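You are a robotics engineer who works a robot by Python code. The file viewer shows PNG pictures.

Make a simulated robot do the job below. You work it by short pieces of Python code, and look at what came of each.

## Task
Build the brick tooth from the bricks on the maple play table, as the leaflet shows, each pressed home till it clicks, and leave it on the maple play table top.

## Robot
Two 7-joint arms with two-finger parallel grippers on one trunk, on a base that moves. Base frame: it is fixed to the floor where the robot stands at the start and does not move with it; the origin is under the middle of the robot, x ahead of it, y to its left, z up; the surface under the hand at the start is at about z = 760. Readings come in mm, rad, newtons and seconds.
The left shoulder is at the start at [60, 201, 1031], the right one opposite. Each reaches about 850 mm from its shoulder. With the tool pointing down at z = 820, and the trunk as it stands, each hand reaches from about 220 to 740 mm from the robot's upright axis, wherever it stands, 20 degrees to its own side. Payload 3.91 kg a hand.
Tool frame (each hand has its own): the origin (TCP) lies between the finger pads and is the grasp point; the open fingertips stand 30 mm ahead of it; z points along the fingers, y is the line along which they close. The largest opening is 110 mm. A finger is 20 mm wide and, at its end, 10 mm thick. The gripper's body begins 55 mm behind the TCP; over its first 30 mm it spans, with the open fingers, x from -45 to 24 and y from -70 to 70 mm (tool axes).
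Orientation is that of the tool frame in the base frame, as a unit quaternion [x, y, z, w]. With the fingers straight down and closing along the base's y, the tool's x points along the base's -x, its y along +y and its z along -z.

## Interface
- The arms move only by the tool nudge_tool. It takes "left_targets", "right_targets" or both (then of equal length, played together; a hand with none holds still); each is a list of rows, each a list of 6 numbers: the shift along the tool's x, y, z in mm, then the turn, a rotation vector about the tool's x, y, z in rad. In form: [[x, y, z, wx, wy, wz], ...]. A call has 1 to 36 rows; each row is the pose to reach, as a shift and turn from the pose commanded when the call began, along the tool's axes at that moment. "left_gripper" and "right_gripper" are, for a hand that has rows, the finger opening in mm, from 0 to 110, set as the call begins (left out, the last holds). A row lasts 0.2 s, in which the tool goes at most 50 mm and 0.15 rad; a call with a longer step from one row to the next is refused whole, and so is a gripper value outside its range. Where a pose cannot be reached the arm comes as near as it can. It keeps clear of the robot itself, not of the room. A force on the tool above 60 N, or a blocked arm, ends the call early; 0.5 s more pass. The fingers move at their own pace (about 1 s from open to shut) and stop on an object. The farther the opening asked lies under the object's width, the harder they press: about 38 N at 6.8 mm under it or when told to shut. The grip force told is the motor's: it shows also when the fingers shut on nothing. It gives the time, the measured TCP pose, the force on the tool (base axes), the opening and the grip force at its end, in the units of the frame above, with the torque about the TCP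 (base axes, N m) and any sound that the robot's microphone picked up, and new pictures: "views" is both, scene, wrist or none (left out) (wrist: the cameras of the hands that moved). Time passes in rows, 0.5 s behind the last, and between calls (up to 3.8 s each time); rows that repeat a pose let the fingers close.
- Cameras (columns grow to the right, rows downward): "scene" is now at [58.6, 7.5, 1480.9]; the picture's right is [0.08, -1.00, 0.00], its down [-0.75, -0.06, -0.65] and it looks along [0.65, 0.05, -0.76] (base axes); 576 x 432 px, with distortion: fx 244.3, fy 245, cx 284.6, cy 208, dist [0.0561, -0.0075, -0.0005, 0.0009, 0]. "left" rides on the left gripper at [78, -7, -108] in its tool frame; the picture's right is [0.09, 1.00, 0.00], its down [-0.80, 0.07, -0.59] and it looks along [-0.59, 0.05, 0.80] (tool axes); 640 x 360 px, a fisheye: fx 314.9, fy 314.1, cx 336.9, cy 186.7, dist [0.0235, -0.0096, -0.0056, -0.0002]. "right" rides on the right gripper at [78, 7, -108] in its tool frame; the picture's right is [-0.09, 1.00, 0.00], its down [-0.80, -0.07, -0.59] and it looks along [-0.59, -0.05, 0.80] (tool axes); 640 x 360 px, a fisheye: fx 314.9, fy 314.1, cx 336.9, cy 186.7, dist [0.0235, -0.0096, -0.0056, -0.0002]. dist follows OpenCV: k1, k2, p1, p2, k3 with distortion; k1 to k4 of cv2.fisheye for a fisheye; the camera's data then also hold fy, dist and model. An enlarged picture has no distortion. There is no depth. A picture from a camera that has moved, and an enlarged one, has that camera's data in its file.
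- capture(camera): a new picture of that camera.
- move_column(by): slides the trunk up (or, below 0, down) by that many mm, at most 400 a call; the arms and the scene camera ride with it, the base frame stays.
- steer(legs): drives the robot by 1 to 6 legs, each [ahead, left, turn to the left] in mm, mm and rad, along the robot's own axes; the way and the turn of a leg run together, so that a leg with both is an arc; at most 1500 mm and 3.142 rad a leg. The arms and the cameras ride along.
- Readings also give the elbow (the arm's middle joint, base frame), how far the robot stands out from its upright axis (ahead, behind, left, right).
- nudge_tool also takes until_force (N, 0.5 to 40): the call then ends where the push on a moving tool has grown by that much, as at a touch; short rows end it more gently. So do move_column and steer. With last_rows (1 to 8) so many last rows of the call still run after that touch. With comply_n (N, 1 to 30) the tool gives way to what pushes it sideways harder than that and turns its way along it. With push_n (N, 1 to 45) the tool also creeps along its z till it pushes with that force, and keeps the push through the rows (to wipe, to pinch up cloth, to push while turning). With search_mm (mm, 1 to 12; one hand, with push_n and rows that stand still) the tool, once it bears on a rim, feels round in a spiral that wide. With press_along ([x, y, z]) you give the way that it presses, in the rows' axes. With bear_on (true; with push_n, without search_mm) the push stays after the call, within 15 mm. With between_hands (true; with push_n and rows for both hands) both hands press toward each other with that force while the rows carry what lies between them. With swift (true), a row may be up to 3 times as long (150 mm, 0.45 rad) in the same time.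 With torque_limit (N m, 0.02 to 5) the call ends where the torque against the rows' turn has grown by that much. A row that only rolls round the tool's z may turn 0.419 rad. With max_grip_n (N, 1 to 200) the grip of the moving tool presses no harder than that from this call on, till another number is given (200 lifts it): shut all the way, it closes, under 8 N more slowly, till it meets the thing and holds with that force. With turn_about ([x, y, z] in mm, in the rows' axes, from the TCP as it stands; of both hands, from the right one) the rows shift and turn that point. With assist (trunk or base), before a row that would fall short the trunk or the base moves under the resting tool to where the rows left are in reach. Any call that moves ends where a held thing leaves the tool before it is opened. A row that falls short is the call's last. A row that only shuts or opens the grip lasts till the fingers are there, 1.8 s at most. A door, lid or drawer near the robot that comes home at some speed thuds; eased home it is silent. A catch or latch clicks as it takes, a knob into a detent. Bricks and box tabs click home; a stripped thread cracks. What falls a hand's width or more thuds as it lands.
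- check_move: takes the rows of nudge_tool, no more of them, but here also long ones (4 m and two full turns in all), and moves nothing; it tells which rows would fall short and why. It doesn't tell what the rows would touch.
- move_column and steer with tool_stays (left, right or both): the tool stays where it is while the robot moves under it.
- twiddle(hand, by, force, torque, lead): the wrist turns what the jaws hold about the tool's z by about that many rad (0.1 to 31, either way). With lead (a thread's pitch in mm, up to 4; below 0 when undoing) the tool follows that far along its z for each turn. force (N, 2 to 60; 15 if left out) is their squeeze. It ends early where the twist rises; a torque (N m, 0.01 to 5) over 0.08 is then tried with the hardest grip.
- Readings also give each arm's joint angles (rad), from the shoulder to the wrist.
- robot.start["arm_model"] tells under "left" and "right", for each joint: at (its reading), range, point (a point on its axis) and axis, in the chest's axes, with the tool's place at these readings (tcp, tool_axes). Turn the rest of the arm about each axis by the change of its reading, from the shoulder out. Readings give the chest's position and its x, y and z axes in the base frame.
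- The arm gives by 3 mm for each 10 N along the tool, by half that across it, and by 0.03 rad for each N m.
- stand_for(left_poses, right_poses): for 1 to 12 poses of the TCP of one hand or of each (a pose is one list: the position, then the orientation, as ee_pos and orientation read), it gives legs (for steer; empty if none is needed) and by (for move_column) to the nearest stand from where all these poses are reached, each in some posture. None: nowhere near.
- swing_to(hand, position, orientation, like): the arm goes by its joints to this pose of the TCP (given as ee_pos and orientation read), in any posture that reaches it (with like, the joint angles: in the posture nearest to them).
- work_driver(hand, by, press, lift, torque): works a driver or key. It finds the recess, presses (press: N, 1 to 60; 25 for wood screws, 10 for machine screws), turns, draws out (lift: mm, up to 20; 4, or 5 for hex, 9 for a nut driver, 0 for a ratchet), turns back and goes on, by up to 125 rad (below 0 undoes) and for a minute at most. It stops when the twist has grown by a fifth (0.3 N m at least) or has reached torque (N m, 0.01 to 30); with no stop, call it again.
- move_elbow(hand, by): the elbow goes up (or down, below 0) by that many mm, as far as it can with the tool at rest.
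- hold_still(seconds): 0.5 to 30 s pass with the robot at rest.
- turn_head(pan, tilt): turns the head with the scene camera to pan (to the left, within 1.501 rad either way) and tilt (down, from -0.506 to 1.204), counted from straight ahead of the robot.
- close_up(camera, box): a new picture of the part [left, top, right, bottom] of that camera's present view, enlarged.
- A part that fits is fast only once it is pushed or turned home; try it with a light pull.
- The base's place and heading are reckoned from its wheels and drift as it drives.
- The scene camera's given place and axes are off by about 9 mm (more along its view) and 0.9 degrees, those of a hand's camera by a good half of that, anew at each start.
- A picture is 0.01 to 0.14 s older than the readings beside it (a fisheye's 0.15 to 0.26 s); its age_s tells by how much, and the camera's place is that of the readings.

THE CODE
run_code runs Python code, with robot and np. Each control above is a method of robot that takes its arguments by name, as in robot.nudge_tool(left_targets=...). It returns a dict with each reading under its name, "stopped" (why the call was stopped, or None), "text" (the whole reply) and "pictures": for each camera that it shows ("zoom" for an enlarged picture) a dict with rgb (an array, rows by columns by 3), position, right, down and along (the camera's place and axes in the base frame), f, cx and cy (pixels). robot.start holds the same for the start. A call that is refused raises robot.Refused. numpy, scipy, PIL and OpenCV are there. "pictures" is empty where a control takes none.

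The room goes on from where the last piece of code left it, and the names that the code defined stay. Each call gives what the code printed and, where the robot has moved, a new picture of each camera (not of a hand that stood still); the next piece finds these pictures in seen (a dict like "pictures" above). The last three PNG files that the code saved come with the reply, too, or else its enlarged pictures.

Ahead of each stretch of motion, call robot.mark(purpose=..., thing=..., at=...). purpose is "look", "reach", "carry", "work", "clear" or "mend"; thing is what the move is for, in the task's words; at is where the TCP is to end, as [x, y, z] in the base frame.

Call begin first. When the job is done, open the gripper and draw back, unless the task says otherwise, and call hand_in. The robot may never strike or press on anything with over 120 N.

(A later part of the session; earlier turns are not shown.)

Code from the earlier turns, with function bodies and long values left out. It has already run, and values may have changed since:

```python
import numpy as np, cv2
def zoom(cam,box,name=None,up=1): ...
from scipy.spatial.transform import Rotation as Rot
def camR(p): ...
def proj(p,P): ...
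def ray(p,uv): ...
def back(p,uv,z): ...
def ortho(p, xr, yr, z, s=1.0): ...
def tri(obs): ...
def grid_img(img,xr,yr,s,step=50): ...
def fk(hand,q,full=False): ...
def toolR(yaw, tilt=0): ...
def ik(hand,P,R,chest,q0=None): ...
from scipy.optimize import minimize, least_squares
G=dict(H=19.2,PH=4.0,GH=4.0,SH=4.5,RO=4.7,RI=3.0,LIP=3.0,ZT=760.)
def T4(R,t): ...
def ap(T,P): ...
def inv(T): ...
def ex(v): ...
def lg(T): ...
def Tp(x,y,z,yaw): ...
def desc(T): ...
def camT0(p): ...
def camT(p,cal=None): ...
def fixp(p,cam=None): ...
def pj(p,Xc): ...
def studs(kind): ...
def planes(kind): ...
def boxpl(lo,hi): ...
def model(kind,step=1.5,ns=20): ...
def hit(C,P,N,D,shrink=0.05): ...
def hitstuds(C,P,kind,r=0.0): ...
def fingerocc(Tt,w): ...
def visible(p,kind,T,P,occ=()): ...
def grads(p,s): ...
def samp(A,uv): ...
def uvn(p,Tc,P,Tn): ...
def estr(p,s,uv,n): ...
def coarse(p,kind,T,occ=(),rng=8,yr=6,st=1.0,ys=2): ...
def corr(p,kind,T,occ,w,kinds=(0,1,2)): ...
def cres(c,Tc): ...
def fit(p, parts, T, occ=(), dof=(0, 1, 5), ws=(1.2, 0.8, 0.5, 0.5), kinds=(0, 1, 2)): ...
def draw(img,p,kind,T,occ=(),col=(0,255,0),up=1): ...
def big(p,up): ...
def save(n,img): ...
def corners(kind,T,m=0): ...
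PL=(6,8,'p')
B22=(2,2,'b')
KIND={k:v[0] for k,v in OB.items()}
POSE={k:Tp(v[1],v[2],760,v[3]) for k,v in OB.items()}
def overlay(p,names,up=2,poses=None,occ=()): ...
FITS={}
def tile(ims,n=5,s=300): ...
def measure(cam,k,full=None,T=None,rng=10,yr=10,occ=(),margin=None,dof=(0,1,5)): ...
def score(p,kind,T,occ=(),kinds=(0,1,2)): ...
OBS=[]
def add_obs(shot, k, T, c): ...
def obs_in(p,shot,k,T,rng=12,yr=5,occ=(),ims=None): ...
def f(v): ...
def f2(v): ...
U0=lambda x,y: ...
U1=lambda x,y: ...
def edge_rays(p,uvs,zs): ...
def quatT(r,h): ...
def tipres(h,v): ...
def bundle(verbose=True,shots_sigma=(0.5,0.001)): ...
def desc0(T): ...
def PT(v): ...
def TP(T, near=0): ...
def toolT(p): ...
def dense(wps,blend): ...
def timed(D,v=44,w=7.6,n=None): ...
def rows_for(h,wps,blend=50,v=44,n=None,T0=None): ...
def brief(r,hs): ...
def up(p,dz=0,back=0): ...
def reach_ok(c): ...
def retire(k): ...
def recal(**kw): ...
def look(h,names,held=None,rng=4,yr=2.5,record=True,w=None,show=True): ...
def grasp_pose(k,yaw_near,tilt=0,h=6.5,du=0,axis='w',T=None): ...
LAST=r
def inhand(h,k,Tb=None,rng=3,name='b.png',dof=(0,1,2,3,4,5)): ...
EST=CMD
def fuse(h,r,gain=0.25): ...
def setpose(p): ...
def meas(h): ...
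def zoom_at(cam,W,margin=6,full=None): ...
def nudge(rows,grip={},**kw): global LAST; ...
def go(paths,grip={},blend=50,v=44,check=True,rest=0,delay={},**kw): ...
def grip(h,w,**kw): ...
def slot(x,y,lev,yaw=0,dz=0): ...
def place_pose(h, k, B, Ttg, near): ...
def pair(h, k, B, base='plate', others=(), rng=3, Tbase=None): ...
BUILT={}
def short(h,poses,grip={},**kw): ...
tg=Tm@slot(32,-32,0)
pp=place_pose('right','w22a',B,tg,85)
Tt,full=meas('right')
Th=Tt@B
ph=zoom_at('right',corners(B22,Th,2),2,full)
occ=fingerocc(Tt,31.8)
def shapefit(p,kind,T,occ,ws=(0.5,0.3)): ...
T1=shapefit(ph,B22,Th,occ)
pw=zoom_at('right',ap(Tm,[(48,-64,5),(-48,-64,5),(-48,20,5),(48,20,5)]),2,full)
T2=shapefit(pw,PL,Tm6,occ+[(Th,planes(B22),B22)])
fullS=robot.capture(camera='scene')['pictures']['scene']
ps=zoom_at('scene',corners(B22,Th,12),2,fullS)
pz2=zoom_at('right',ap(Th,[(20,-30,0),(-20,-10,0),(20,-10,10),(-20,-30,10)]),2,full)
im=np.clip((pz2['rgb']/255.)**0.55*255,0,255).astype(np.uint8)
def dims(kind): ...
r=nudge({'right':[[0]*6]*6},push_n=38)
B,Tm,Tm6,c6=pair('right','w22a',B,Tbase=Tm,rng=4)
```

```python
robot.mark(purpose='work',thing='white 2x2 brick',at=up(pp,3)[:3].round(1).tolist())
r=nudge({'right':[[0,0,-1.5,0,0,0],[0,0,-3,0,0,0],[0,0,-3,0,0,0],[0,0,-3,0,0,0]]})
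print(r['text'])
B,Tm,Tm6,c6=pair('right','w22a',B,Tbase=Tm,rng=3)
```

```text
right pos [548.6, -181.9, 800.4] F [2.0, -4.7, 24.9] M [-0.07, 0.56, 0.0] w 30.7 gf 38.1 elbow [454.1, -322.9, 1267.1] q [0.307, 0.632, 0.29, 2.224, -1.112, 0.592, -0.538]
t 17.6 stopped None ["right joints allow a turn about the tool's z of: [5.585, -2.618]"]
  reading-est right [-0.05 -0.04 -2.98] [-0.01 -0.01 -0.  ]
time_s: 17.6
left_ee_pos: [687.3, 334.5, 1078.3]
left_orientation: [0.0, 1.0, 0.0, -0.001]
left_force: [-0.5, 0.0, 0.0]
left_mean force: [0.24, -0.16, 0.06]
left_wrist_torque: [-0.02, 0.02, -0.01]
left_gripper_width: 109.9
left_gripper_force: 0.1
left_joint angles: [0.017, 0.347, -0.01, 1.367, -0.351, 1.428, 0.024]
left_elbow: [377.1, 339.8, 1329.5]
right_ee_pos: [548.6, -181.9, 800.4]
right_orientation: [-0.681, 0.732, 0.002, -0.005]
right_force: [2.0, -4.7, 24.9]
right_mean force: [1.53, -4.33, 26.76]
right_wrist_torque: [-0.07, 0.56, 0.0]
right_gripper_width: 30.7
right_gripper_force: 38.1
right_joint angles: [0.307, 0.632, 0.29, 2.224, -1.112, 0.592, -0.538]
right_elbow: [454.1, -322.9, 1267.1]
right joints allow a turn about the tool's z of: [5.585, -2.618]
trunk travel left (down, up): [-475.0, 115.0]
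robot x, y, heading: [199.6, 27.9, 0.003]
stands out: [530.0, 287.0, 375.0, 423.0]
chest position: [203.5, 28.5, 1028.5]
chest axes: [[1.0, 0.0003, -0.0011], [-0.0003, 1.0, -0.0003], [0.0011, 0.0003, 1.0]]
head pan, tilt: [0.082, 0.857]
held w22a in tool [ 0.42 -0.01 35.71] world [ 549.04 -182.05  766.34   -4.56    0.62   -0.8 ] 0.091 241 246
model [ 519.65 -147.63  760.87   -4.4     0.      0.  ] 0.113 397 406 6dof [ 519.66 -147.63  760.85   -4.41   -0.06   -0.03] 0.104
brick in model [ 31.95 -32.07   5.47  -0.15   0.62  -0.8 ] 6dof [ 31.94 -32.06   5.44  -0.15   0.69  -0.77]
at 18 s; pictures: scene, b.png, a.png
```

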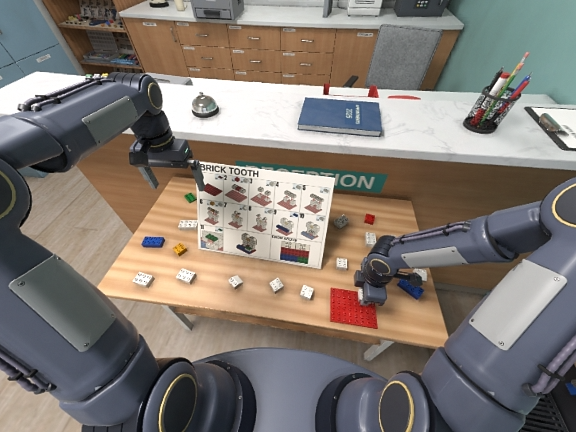

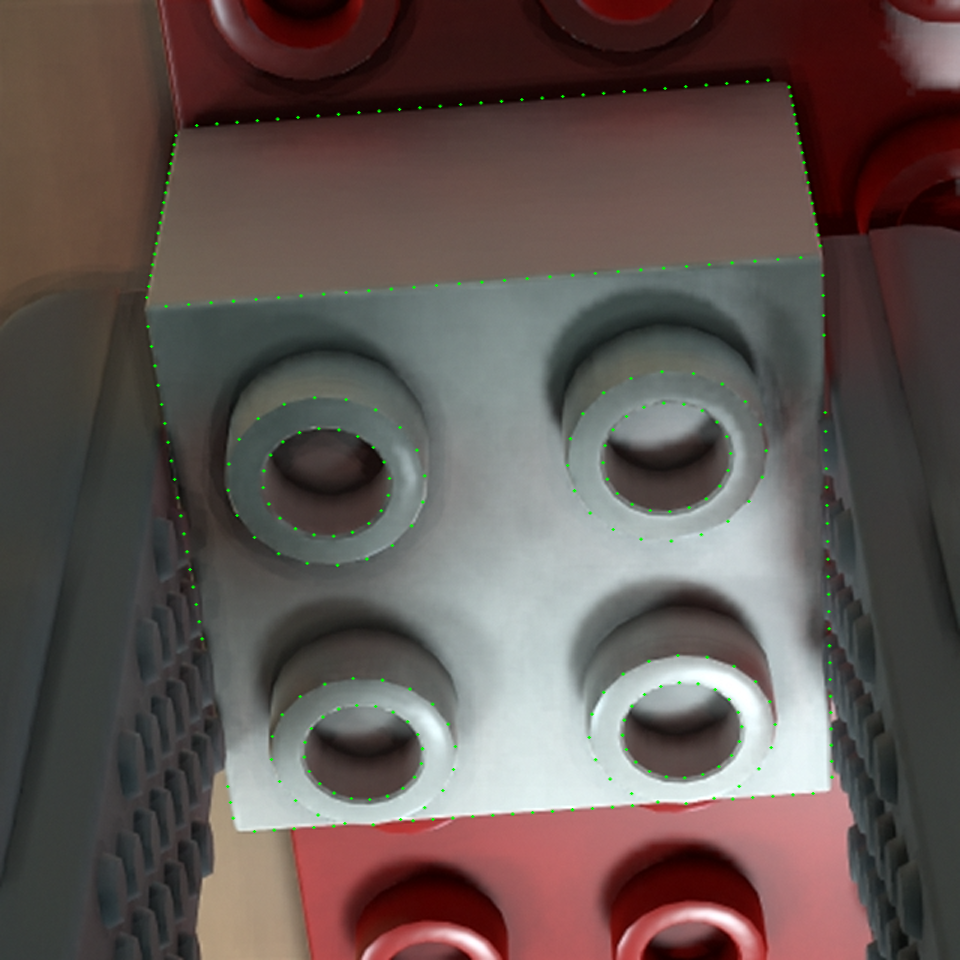

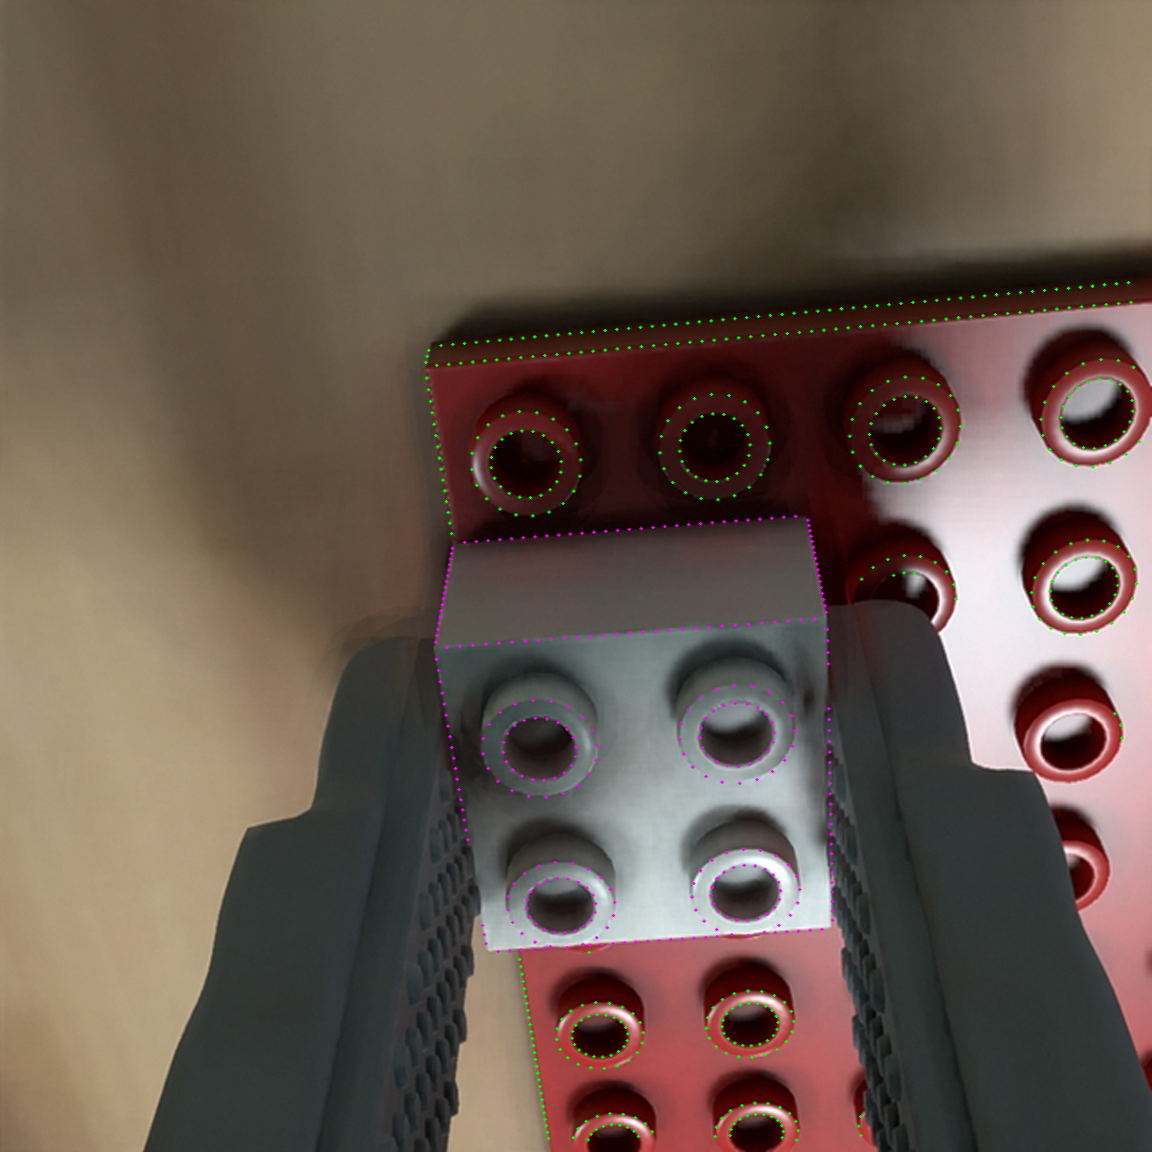

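```python
robot.mark(purpose='mend',thing='white 2x2 brick',at=[548.6,-181.9,804])
r=nudge({'right':[[0,0,-3.5,0,0,0],[0,0,-6.4,0,0,0]]})
r=nudge({'right':[[0,0,0,0,0,0],[0,0,0,0,0,0],[0,0,-3.5,0,0,0],[0,0,-3.5,0,0,0]]},{'right':38})
EST['right']=quatT(LAST,'right'); fuse('right',LAST,1.0)
B,Tm,Tm6,c6=pair('right','w22a',B@Tp(0,0,-3.5,0),Tbase=Tm@Tp(0,0,-2.2,0),rng=3)
```

```text
right pos [548.3, -181.8, 800.5] F [1.3, -0.2, 6.7] M [0.04, 0.32, 0.06] w 30.7 gf 38.0 elbow [449.5, -323.1, 1269.2] q [0.307, 0.627, 0.29, 2.231, -1.115, 0.585, -0.534]
t 18.3 stopped None ["right joints allow a turn about the tool's z of: [5.585, -2.618]"]
  reading-est right [-0.73 -0.13 -7.64] [ 0.22 -0.15  0.04]
right pos [548.9, -183.4, 802.3] F [-0.2, 0.2, 0.7] M [0.03, 0.01, 0.0] w 37.7 gf 0.1 elbow [449.2, -321.8, 1271.0] q [0.304, 0.616, 0.286, 2.239, -1.126, 0.576, -0.524]
t 20.1 stopped None ["right joints allow a turn about the tool's z of: [5.585, -2.618]"]
  reading-est right [-0.02 -1.12 -1.95] [ 0.62 -0.06 -0.09]
  reading-est right [-0.1   0.68  0.05] [-0.02 -0.03 -0.03]
held w22a in tool [ 0.39  1.   36.81] world [ 547.92 -183.08  765.54   -4.5     0.18   -0.51] 0.073 234 236
model [ 518.48 -148.7   759.94   -4.34    0.      0.  ] 0.121 407 411 6dof [ 518.54 -148.65  759.73   -4.38   -0.33   -0.01] 0.101
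brick in model [ 31.96 -32.05   5.6   -0.16   0.18  -0.51] 6dof [ 31.96 -32.08   5.62  -0.12   0.51  -0.5 ]
at 20 s; pictures: scene, right, b.png, a.png
```

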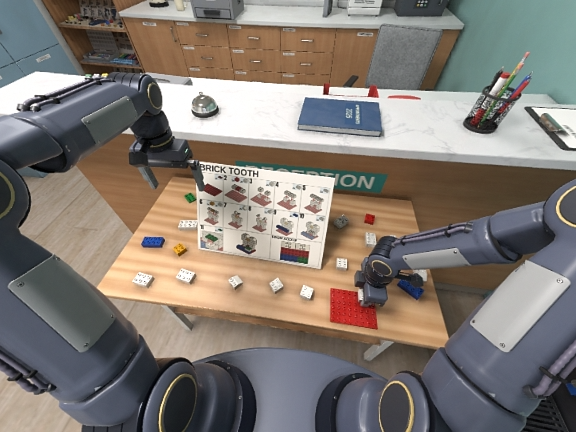

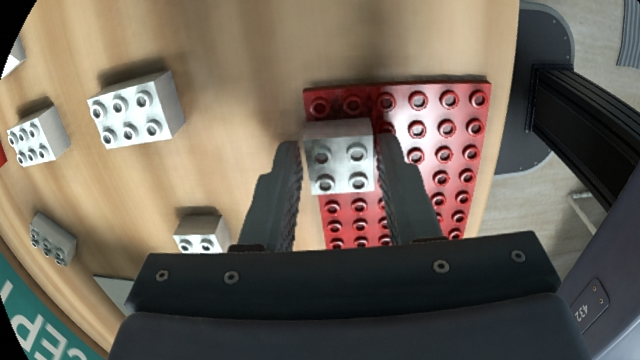

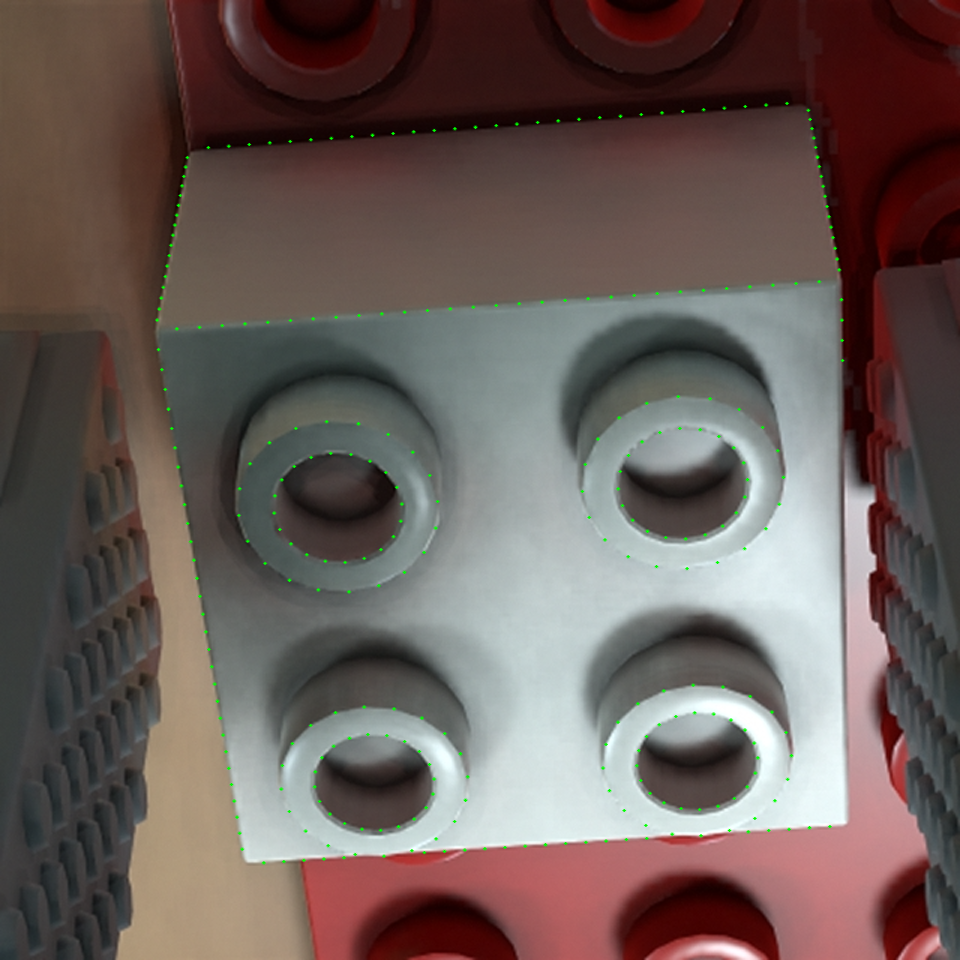

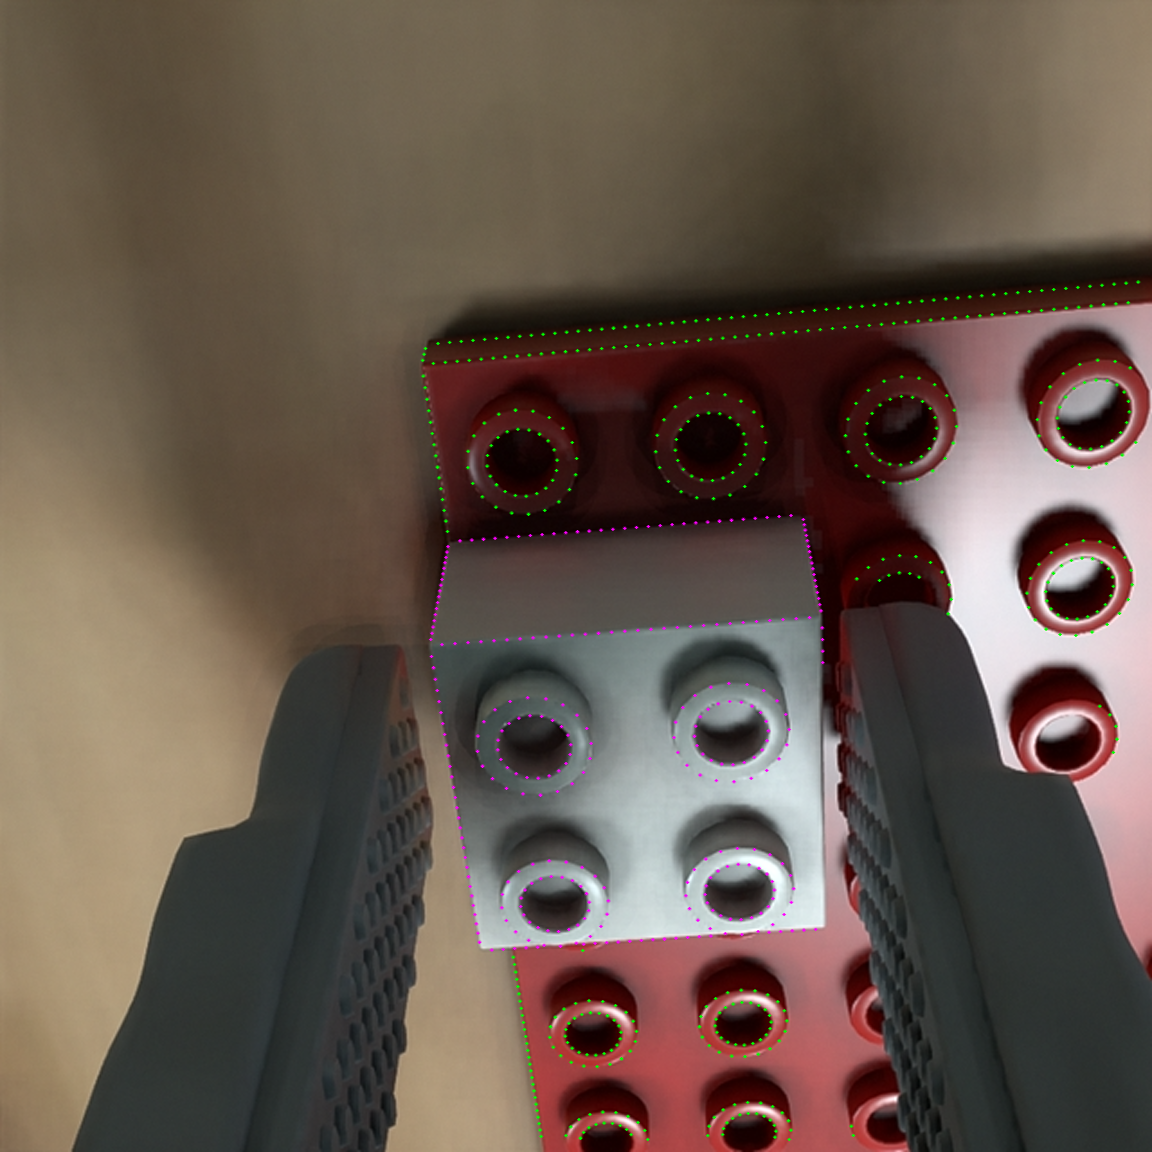

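```python
robot.mark(purpose='mend',thing='white 2x2 brick',at=[548,-182.5,804.8])
r=nudge({'right':[[0,1.0,-2.5,0,0,0]]*4},{'right':20})
robot.mark(purpose='work',thing='white 2x2 brick',at=[548,-182.5,804])
r=nudge({'right':[[0,0,z,0,0,0] for z in (2,4,6,8,8)]})
B,Tm,Tm6,c6=pair('right','w22a',inv(ex([0,1,-2.5,0,0,0]))@B,Tbase=None if False else EST['right']@inv(ex([0,1,-2.5,0,0,0]))@B@inv(inv(Tm)@Tp(*desc0(Tm@slot(32,-32,0))[:4])),rng=3)
```

```text
right pos [547.8, -184.0, 805.8] F [0.8, -0.3, 0.4] M [-0.02, -0.01, -0.01] w 30.4 gf 37.6 elbow [446.2, -320.8, 1272.6] q [0.305, 0.607, 0.29, 2.243, -1.119, 0.579, -0.529]
t 20.9 stopped None ["right joints allow a turn about the tool's z of: [5.585, -2.618]"]
  reading-est right [0.68 0.39 0.26] [-0.03 -0.01  0.07]
right pos [547.4, -182.3, 803.6] F [-2.8, -2.4, 25.0] M [0.09, -0.12, 0.02] w 30.4 gf 38.2 elbow [448.8, -323.4, 1270.4] q [0.302, 0.611, 0.283, 2.244, -1.133, 0.569, -0.52]
t 22.0 stopped None ["right joints allow a turn about the tool's z of: [5.585, -2.618]", 'heard: click']
  reading-est right [-0.02  0.19  7.09] [ 0.38 -0.11 -0.1 ]
held w22a in tool [ 0.03  0.15 39.75] world [ 548.24 -182.38  764.25   -4.51    0.07   -0.38] 0.087 240 244
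model [ 518.86 -148.17  759.06   -4.41   -0.19   -0.4 ] 0.13 402 408 6dof [ 518.89 -147.85  758.81   -4.47   -0.23    0.06] 0.103
brick in model [ 31.94 -31.87   4.87  -0.09   0.26   0.01] 6dof [ 31.97 -32.13   5.35  -0.04   0.3   -0.44]
at 22 s; pictures: scene, right, b.png, a.png
```

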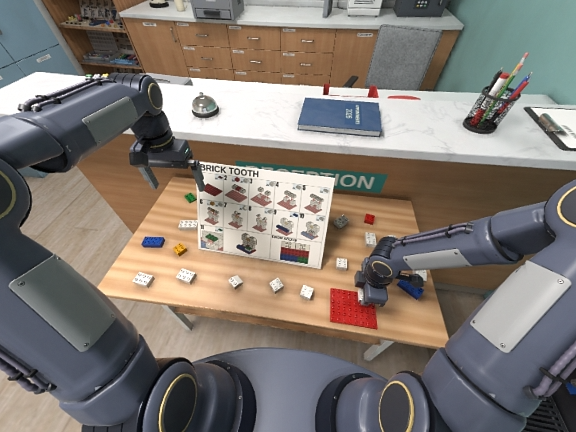

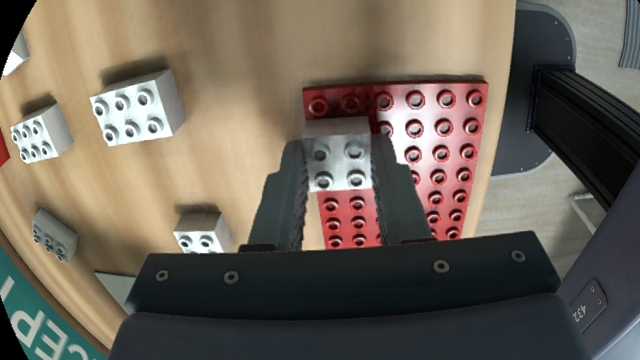

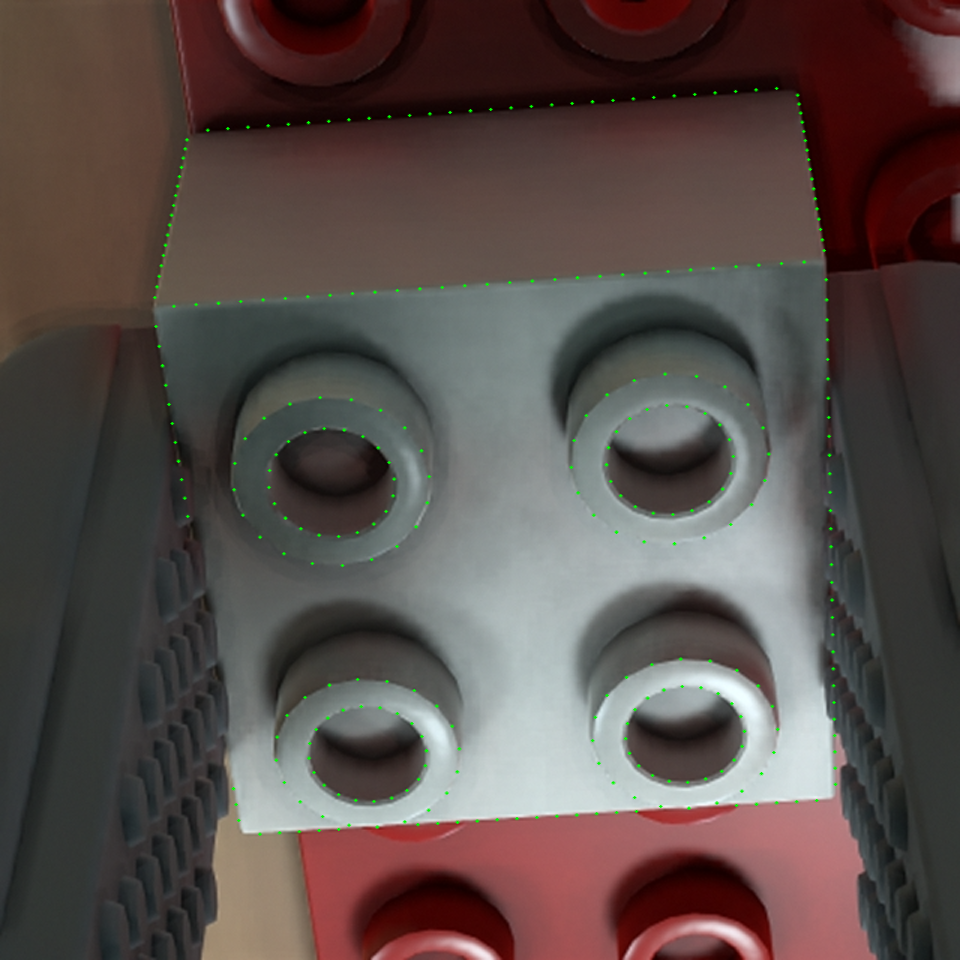

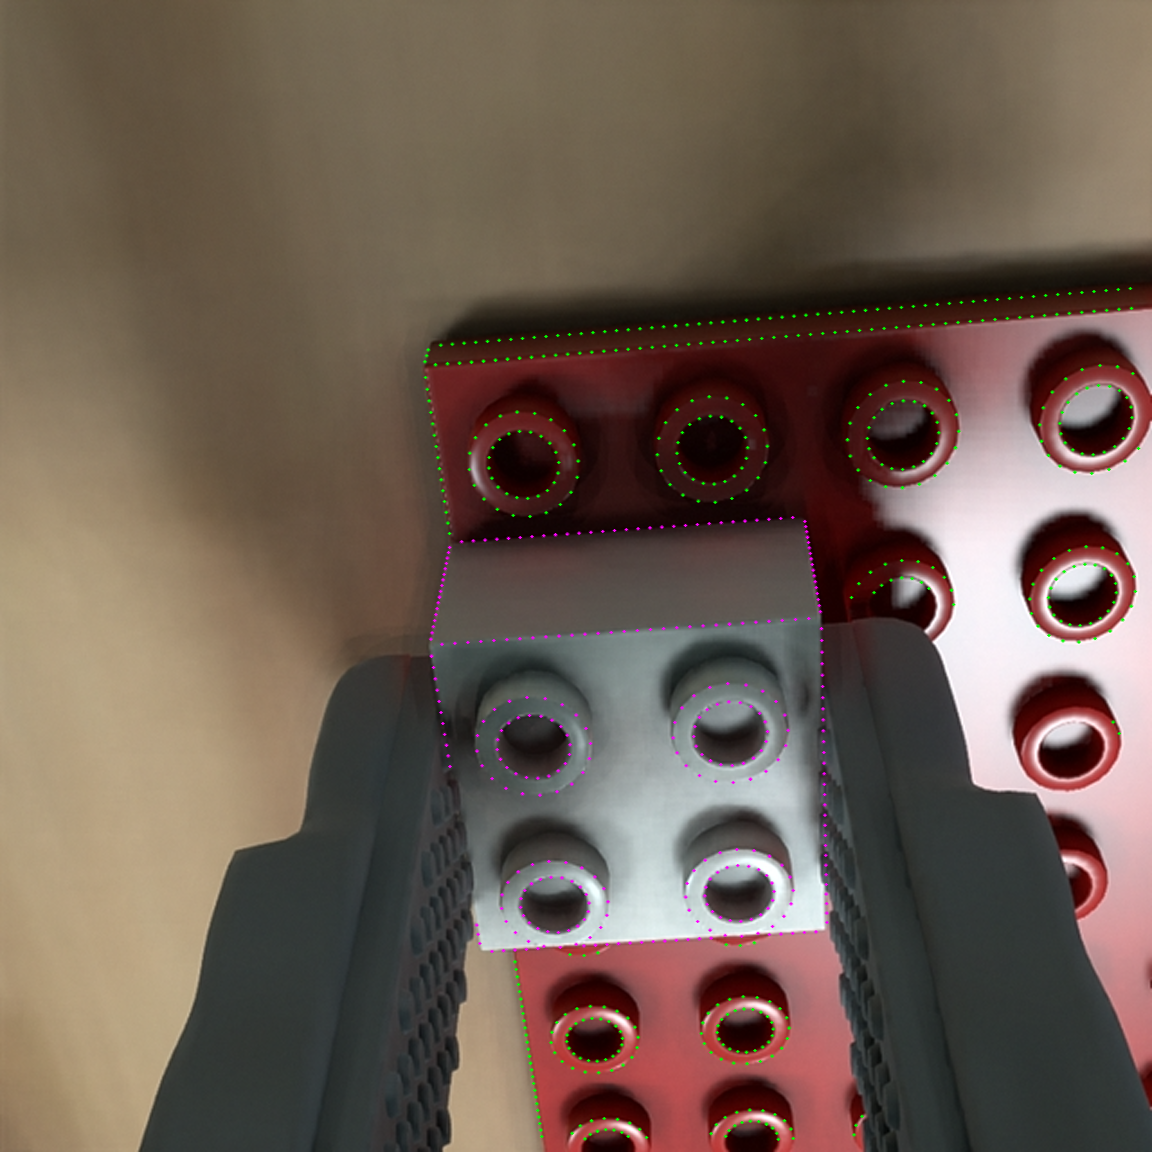

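```python
G['PH']=5.3; G['ZT']=758.6; TIP=32.
BUILT['w22a']=slot(32,-32,0)
d=desc0(Tm6); POSE['plate']=Tp(d[0],d[1],G['ZT'],d[3]); POSE['w22a']=POSE['plate']@BUILT['w22a']
for k in KIND:
    if k not in('plate','w22a'): POSE[k][2,3]=G['ZT']
for (cam,s,k),(T,c) in FITS.items():
    T=coarse(c['p'],KIND[k],POSE[k],(),4,2); T,c2=fit(c['p'],KIND[k],T); T4_,_=fit(c['p'],KIND[k],T,dof=(0,1,2,5)); print(k,desc(T)[:4],desc(T4_)[:4],round(c2['rms'],2)); POSE[k]=T
def nudge(rows,grip={},**kw):
    global LAST
    args={h+'_targets':[list(map(float,x)) for x in rw] for h,rw in rows.items()}
    for h,g in grip.items(): args[h+'_gripper']=g
    r=robot.nudge_tool(**args,**kw); LAST=r; brief(r,rows)
    for h,rw in rows.items():
        EST[h]=EST[h]@ex(np.array(rw[-1],float))
        if r['stopped'] is not None or 'push_n' in kw: fuse(h,r,1.0)
        elif np.linalg.norm(r[h+'_force'])<2.5: fuse(h,r,0.25)
    return r
def brief(r,hs):
    for h in hs:
        print(h,'pos',r[h+'_ee_pos'],'F',r[h+'_force'],'M',r[h+'_wrist_torque'],'w',r[h+'_gripper_width'],'gf',r[h+'_gripper_force'],'elbow',r[h+'_elbow'],'q',r[h+'_joint angles'])
    known=('time_s','left_','right_','trunk','robot x','stands','chest','head','right joints','left joints')
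    print('t',r['time_s'],'stopped',r['stopped'],[l for l in r['text'].split('\n') if not l.startswith(known)])
def grasp_pose(k,yaw_near,tilt=0,h=6.8,du=0,axis='w',T=None):
    d=desc0(POSE[k] if T is None else T); per=90 if KIND[k]==B22 else 180; y0=d[3]+(0 if axis=='w' else 90)
    yaw=(y0-yaw_near+per/2)%per-per/2+yaw_near
    R=PT([0,0,0,yaw,tilt])[:3,:3]; cam=Rot.from_euler('z',yaw,degrees=True).apply([-1,0,0])
    tip=np.r_[d[:2],d[2]+h+10*abs(np.sin(np.radians(tilt)))]+cam*du
    return np.r_[tip-TIP*R[:,2],yaw,tilt,0]
EST['right']=EST['right']@ex([0,0,7.0,0,0,0])
robot.mark(purpose='clear',thing='white 2x2 brick',at=[548,-182.4,804])
r=nudge({'right':[[0,0,-4,0,0,0],[0,0,-7,0,0,0]]})
cur=TP(EST['right'],85); g=grasp_pose('red',-17,-25,du=-4); print(cur,g)
path=[up(cur,55),[700,-225,875,20,-18,0],up(g,12,55)]
R=go({'right':path},check='only',blend=45); print(R['right'][1])
```

```text
w22b [ 653.35 -126.69  758.6    -4.6 ] [ 653.75 -126.91  756.86   -4.59] 0.1
w23a [ 655.28 -226.71  758.6    -4.56] [ 655.8  -227.52  756.37   -4.54] 0.1
w23b [ 754.43 -234.62  758.6    -4.58] [ 755.44 -235.44  756.46   -4.56] 0.11
w23e [ 828.12 -141.45  758.6   -49.38] [ 829.22 -141.72  756.94  -49.45] 0.14
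sla [ 634.22 -364.75  758.6   175.45] [ 634.71 -366.42  756.17  175.33] 0.12
slb [ 757.37 -304.34  758.6    90.23] [ 758.64 -305.8   755.93   90.3 ] 0.14
slc [ 753.07 -374.23  758.6   -94.6 ] [ 754.25 -375.94  756.17  -94.51] 0.13
bla [ 591.26 -323.34  758.6    48.45] [ 591.47 -324.86  756.05   48.42] 0.13
red [ 847.26 -246.09  758.6   -17.05] [ 848.62 -246.88  756.66  -17.03] 0.13
org [672.51 418.28 758.6   50.67] [672.88 418.79 756.37  50.67] 0.12
blb [695.76 519.01 758.6   91.44] [696.16 519.9  756.75  91.47] 0.12
w24a [774.7  422.24 758.6   94.93] [775.45 422.67 756.78  94.95] 0.1
grn [916.44 464.82 758.6   43.76] [918.2  465.61 756.22  43.77] 0.11
right pos [547.7, -182.3, 803.7] F [0.2, -0.4, 2.2] M [0.08, -0.04, 0.0] w 30.4 gf 38.0 elbow [446.1, -322.2, 1271.1] q [0.305, 0.607, 0.288, 2.244, -1.119, 0.576, -0.532]
t 22.8 stopped None []
  reading-est right [ 0.17  0.24 -0.18] [-0.37 -0.02  0.11]
[ 548.02 -182.31  803.96   85.96   -0.07    0.5 ] [ 838.16 -243.3   798.63  -17.05  -25.      0.  ]
17 every row is in reach
[[ 548.03 -182.32  816.01   85.95   -0.07    0.5 ]
 [ 557.2  -184.89  847.15   81.97   -1.15    0.47]
 [ 573.85 -189.57  859.43   74.74   -3.12    0.42]
 [ 590.51 -194.25  863.44   67.52   -5.08    0.36]
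 [ 607.16 -198.92  865.2    60.29   -7.05    0.31]
 [ 623.82 -203.6   866.96   53.06   -9.01    0.25]
 [ 640.47 -208.28  868.72   45.83  -10.98    0.2 ]
 [ 657.12 -212.96  870.47   38.61  -12.94    0.14]
 [ 674.28 -217.45  871.87   31.37  -14.86    0.09]
 [ 692.52 -221.54  872.48   24.1   -16.69    0.05]
 [ 712.05 -225.14  872.15   16.81  -18.39    0.02]
 [ 733.14 -228.15  870.68    9.49  -19.96    0.  ]
 [ 755.9  -230.54  868.      2.13  -21.38    0.  ]
 [ 778.93 -232.82  865.11   -5.22  -22.77    0.  ]
 [ 799.49 -234.85  862.54  -11.8   -24.01    0.  ]
 [ 811.82 -236.07  860.99  -15.74  -24.75    0.  ]
 [ 815.93 -236.48  860.47  -17.05  -25.      0.  ]]
at 23 s; pictures: scene
```

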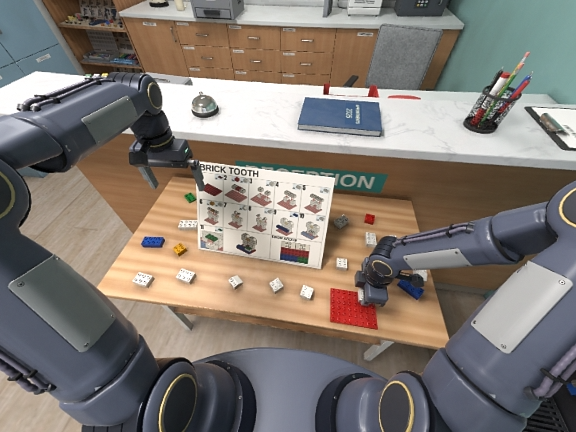

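```python
robot.mark(purpose='clear',thing='white 2x2 brick',at=[548,-182.4,850])
r=grip('right',50)
robot.mark(purpose='reach',thing='red 2x2 brick',at=g[:3].round(1).tolist())
r=go({'right':path},blend=45,rest=1)
OBS.clear()
o=look('right',['red','w23e'],rng=5)
pb=zoom('right',[330,60,640,300],'b.png',1.6); pb['cam']='right'
```

```text
right pos [547.4, -182.3, 803.3] F [0.3, -0.3, -0.1] M [0.0, -0.01, -0.05] w 50.6 gf 0.1 elbow [446.1, -322.2, 1271.1] q [0.305, 0.609, 0.286, 2.244, -1.121, 0.574, -0.529]
t 23.3 stopped None []
  reading-est right [-0.15  0.13 -0.54] [-0.3  -0.02  0.08]
right pos [814.8, -237.2, 859.4] F [-0.1, -0.1, 0.0] M [-0.01, 0.02, 0.01] w 50.6 gf 0.0 elbow [503.2, -238.0, 1259.2] q [-0.059, 0.794, -0.188, 1.525, -0.696, 0.461, 0.759]
t 27.3 stopped None []
  reading-est right [-0.86  0.1  -0.84] [0.12 0.26 0.24]
right8 red [ 848.65 -246.23  758.57  -16.82] was [ 847.26 -246.09  758.6   -17.05] 0.09 246 248 True
right8 w23e [ 828.28 -140.85  759.47  -49.28] was [ 828.12 -141.45  758.6   -49.38] 0.1 356 359 True
at 27 s; pictures: scene, right, a.png, b.png
```

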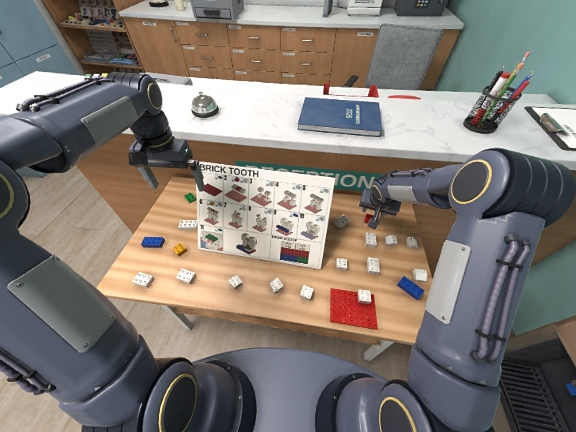

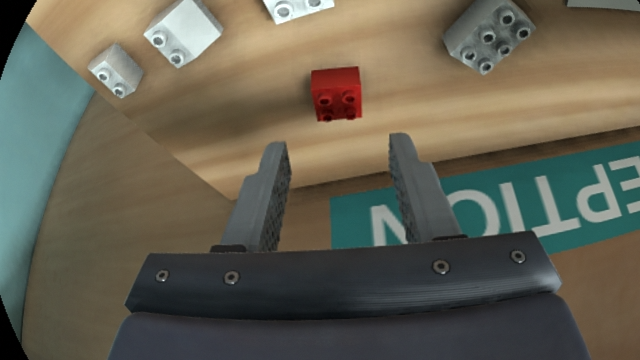

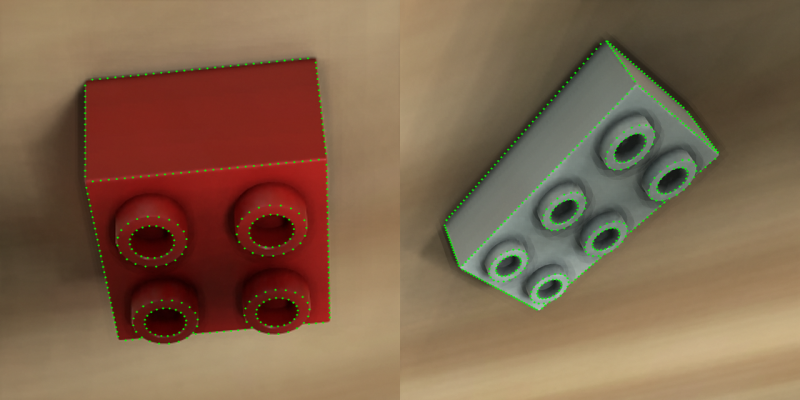

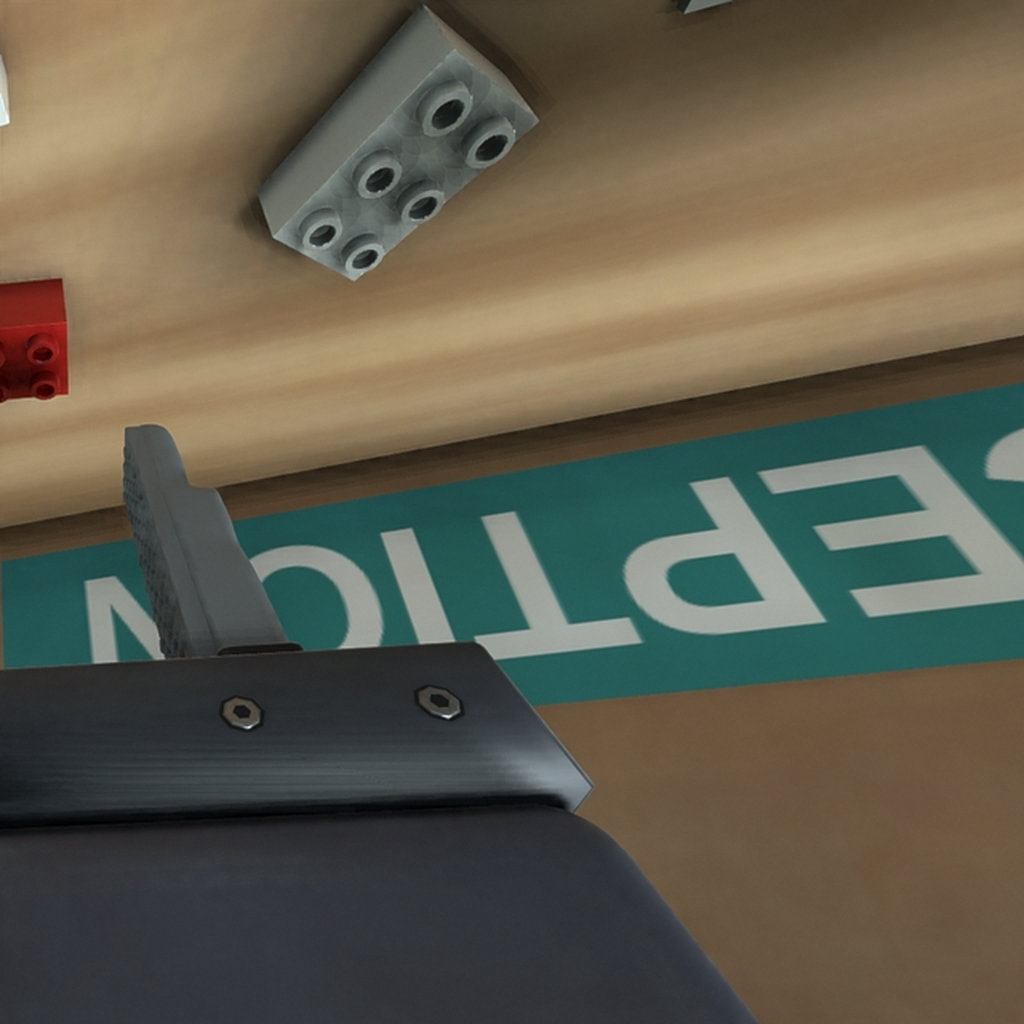

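```python
pb=zoom('right',[520,0,640,140],'a.png',1.6); pb['cam']='right'; setpose(pb); print(pb['f'],pb['cx'],pb['cy'])
pc=zoom('right',[330,0,640,200],'b.png',1.6); pc['cam']='right'; setpose(pc); print(pc['f'],pc['cx'],pc['cy'])
xr=(600,1100);yr=(-300,650)
save('c.png',grid_img(ortho(fixp(pb),xr,yr,759,1.3),xr,yr,1.3))
```

```text
323.8 -54.6 694.2
290.1 17.8 621.8
at 27 s; pictures: a.png, b.png, c.png
```

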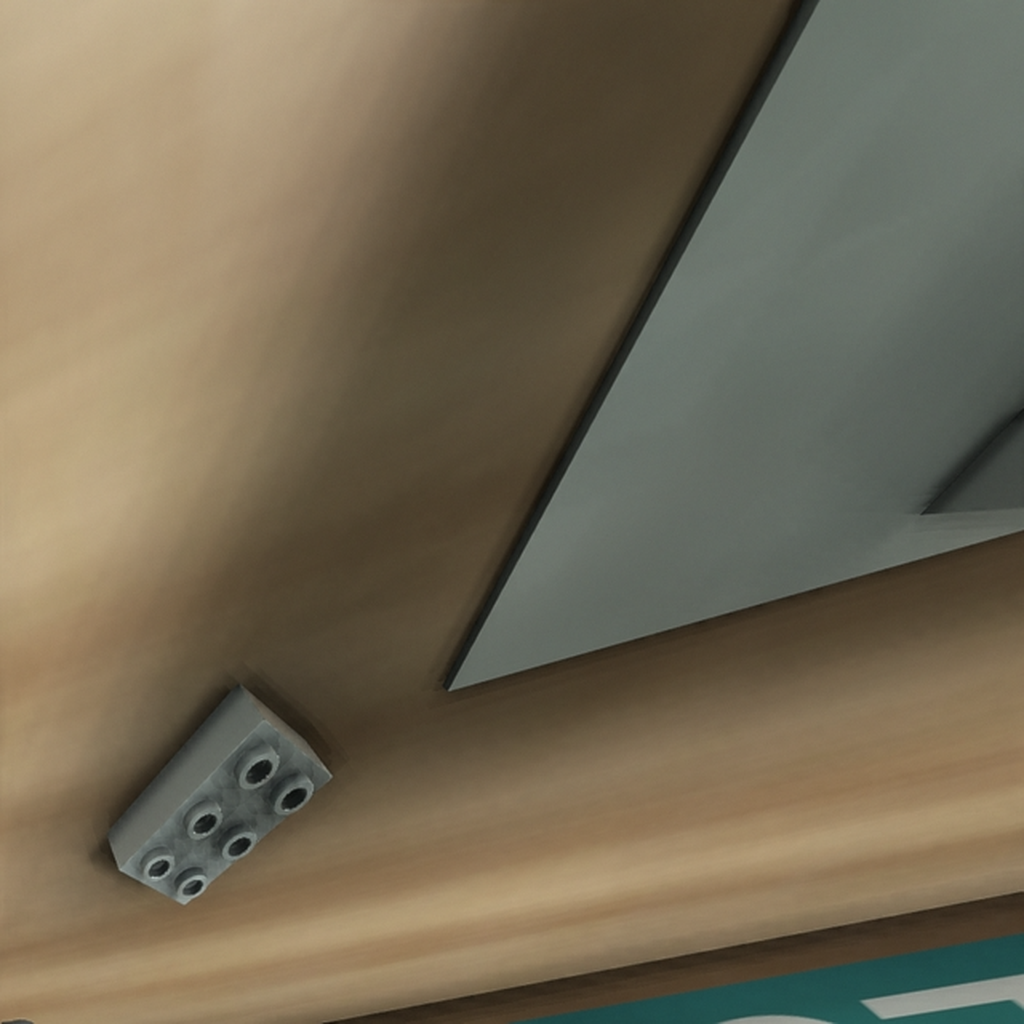

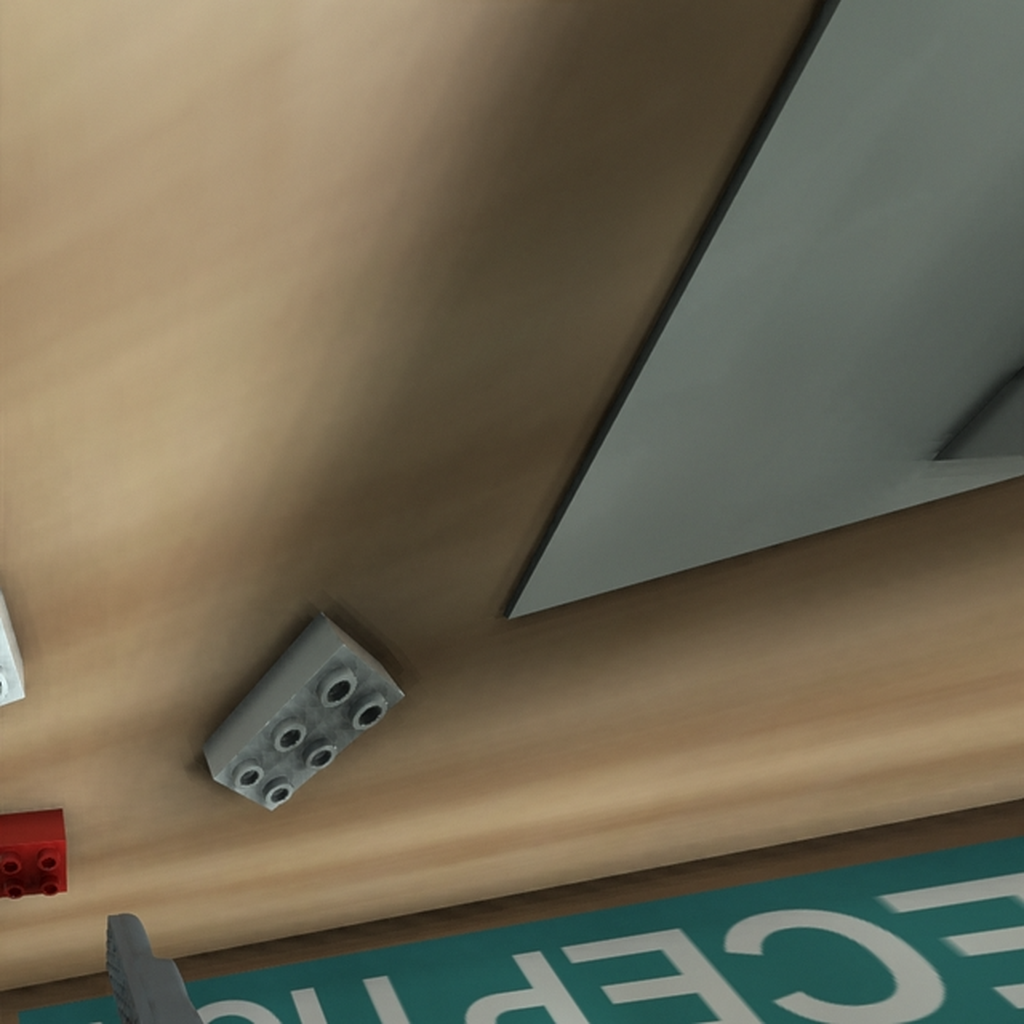

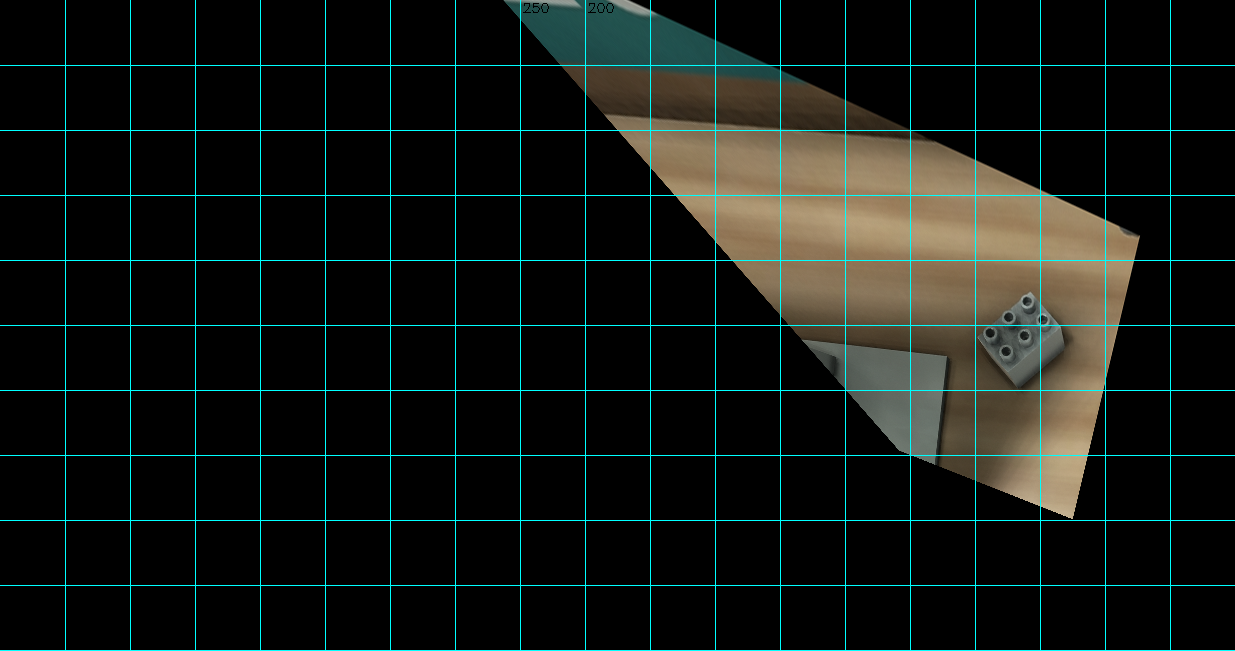

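```python
pb=zoom('right',[600,0,640,360],'b.png',1.6); pb['cam']='right'; setpose(pb); print(pb['f'],pb['cx'],pb['cy'])
save('c.png',grid_img(ortho(fixp(pb),xr,yr,759,1.3),xr,yr,1.3))
g=grasp_pose('red',-17,-25,du=-4,T=o['red']); print(g)
robot.mark(purpose='reach',thing='red 2x2 brick',at=g[:3].round(1).tolist())
r=go({'right':[up(g,4,22),g]},blend=15,v=35)
r=grip('right',20)
Br=inhand('right','red',inv(EST['right'])@o['red'],name='a.png')
```

```text
204.2 202.0 437.7
[ 839.53 -243.48  798.6   -16.82  -25.      0.  ]
right pos [839.3, -244.7, 796.6] F [0.8, -0.1, -0.2] M [-0.02, -0.03, 0.0] w 50.6 gf 0.1 elbow [540.8, -238.1, 1210.7] q [-0.002, 0.967, -0.199, 1.405, -0.696, 0.386, 0.745]
t 28.9 stopped None []
  reading-est right [ 0.19 -1.25 -1.21] [ 0.01  0.31 -0.12]
right pos [839.2, -244.8, 796.9] F [1.4, -0.6, 0.2] M [-0.02, -0.02, 0.01] w 30.1 gf 38.5 elbow [540.8, -238.1, 1210.7] q [-0.002, 0.967, -0.197, 1.403, -0.696, 0.387, 0.745]
t 29.6 stopped None []
  reading-est right [ 0.07 -1.03 -0.61] [ 0.02  0.26 -0.1 ]
held red in tool [ 7.47 -0.03 39.72] world [ 849.08 -246.96  758.97  -17.1     0.09    0.23] 0.075 228 230
at 30 s; pictures: scene, right, b.png, c.png, a.png
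```

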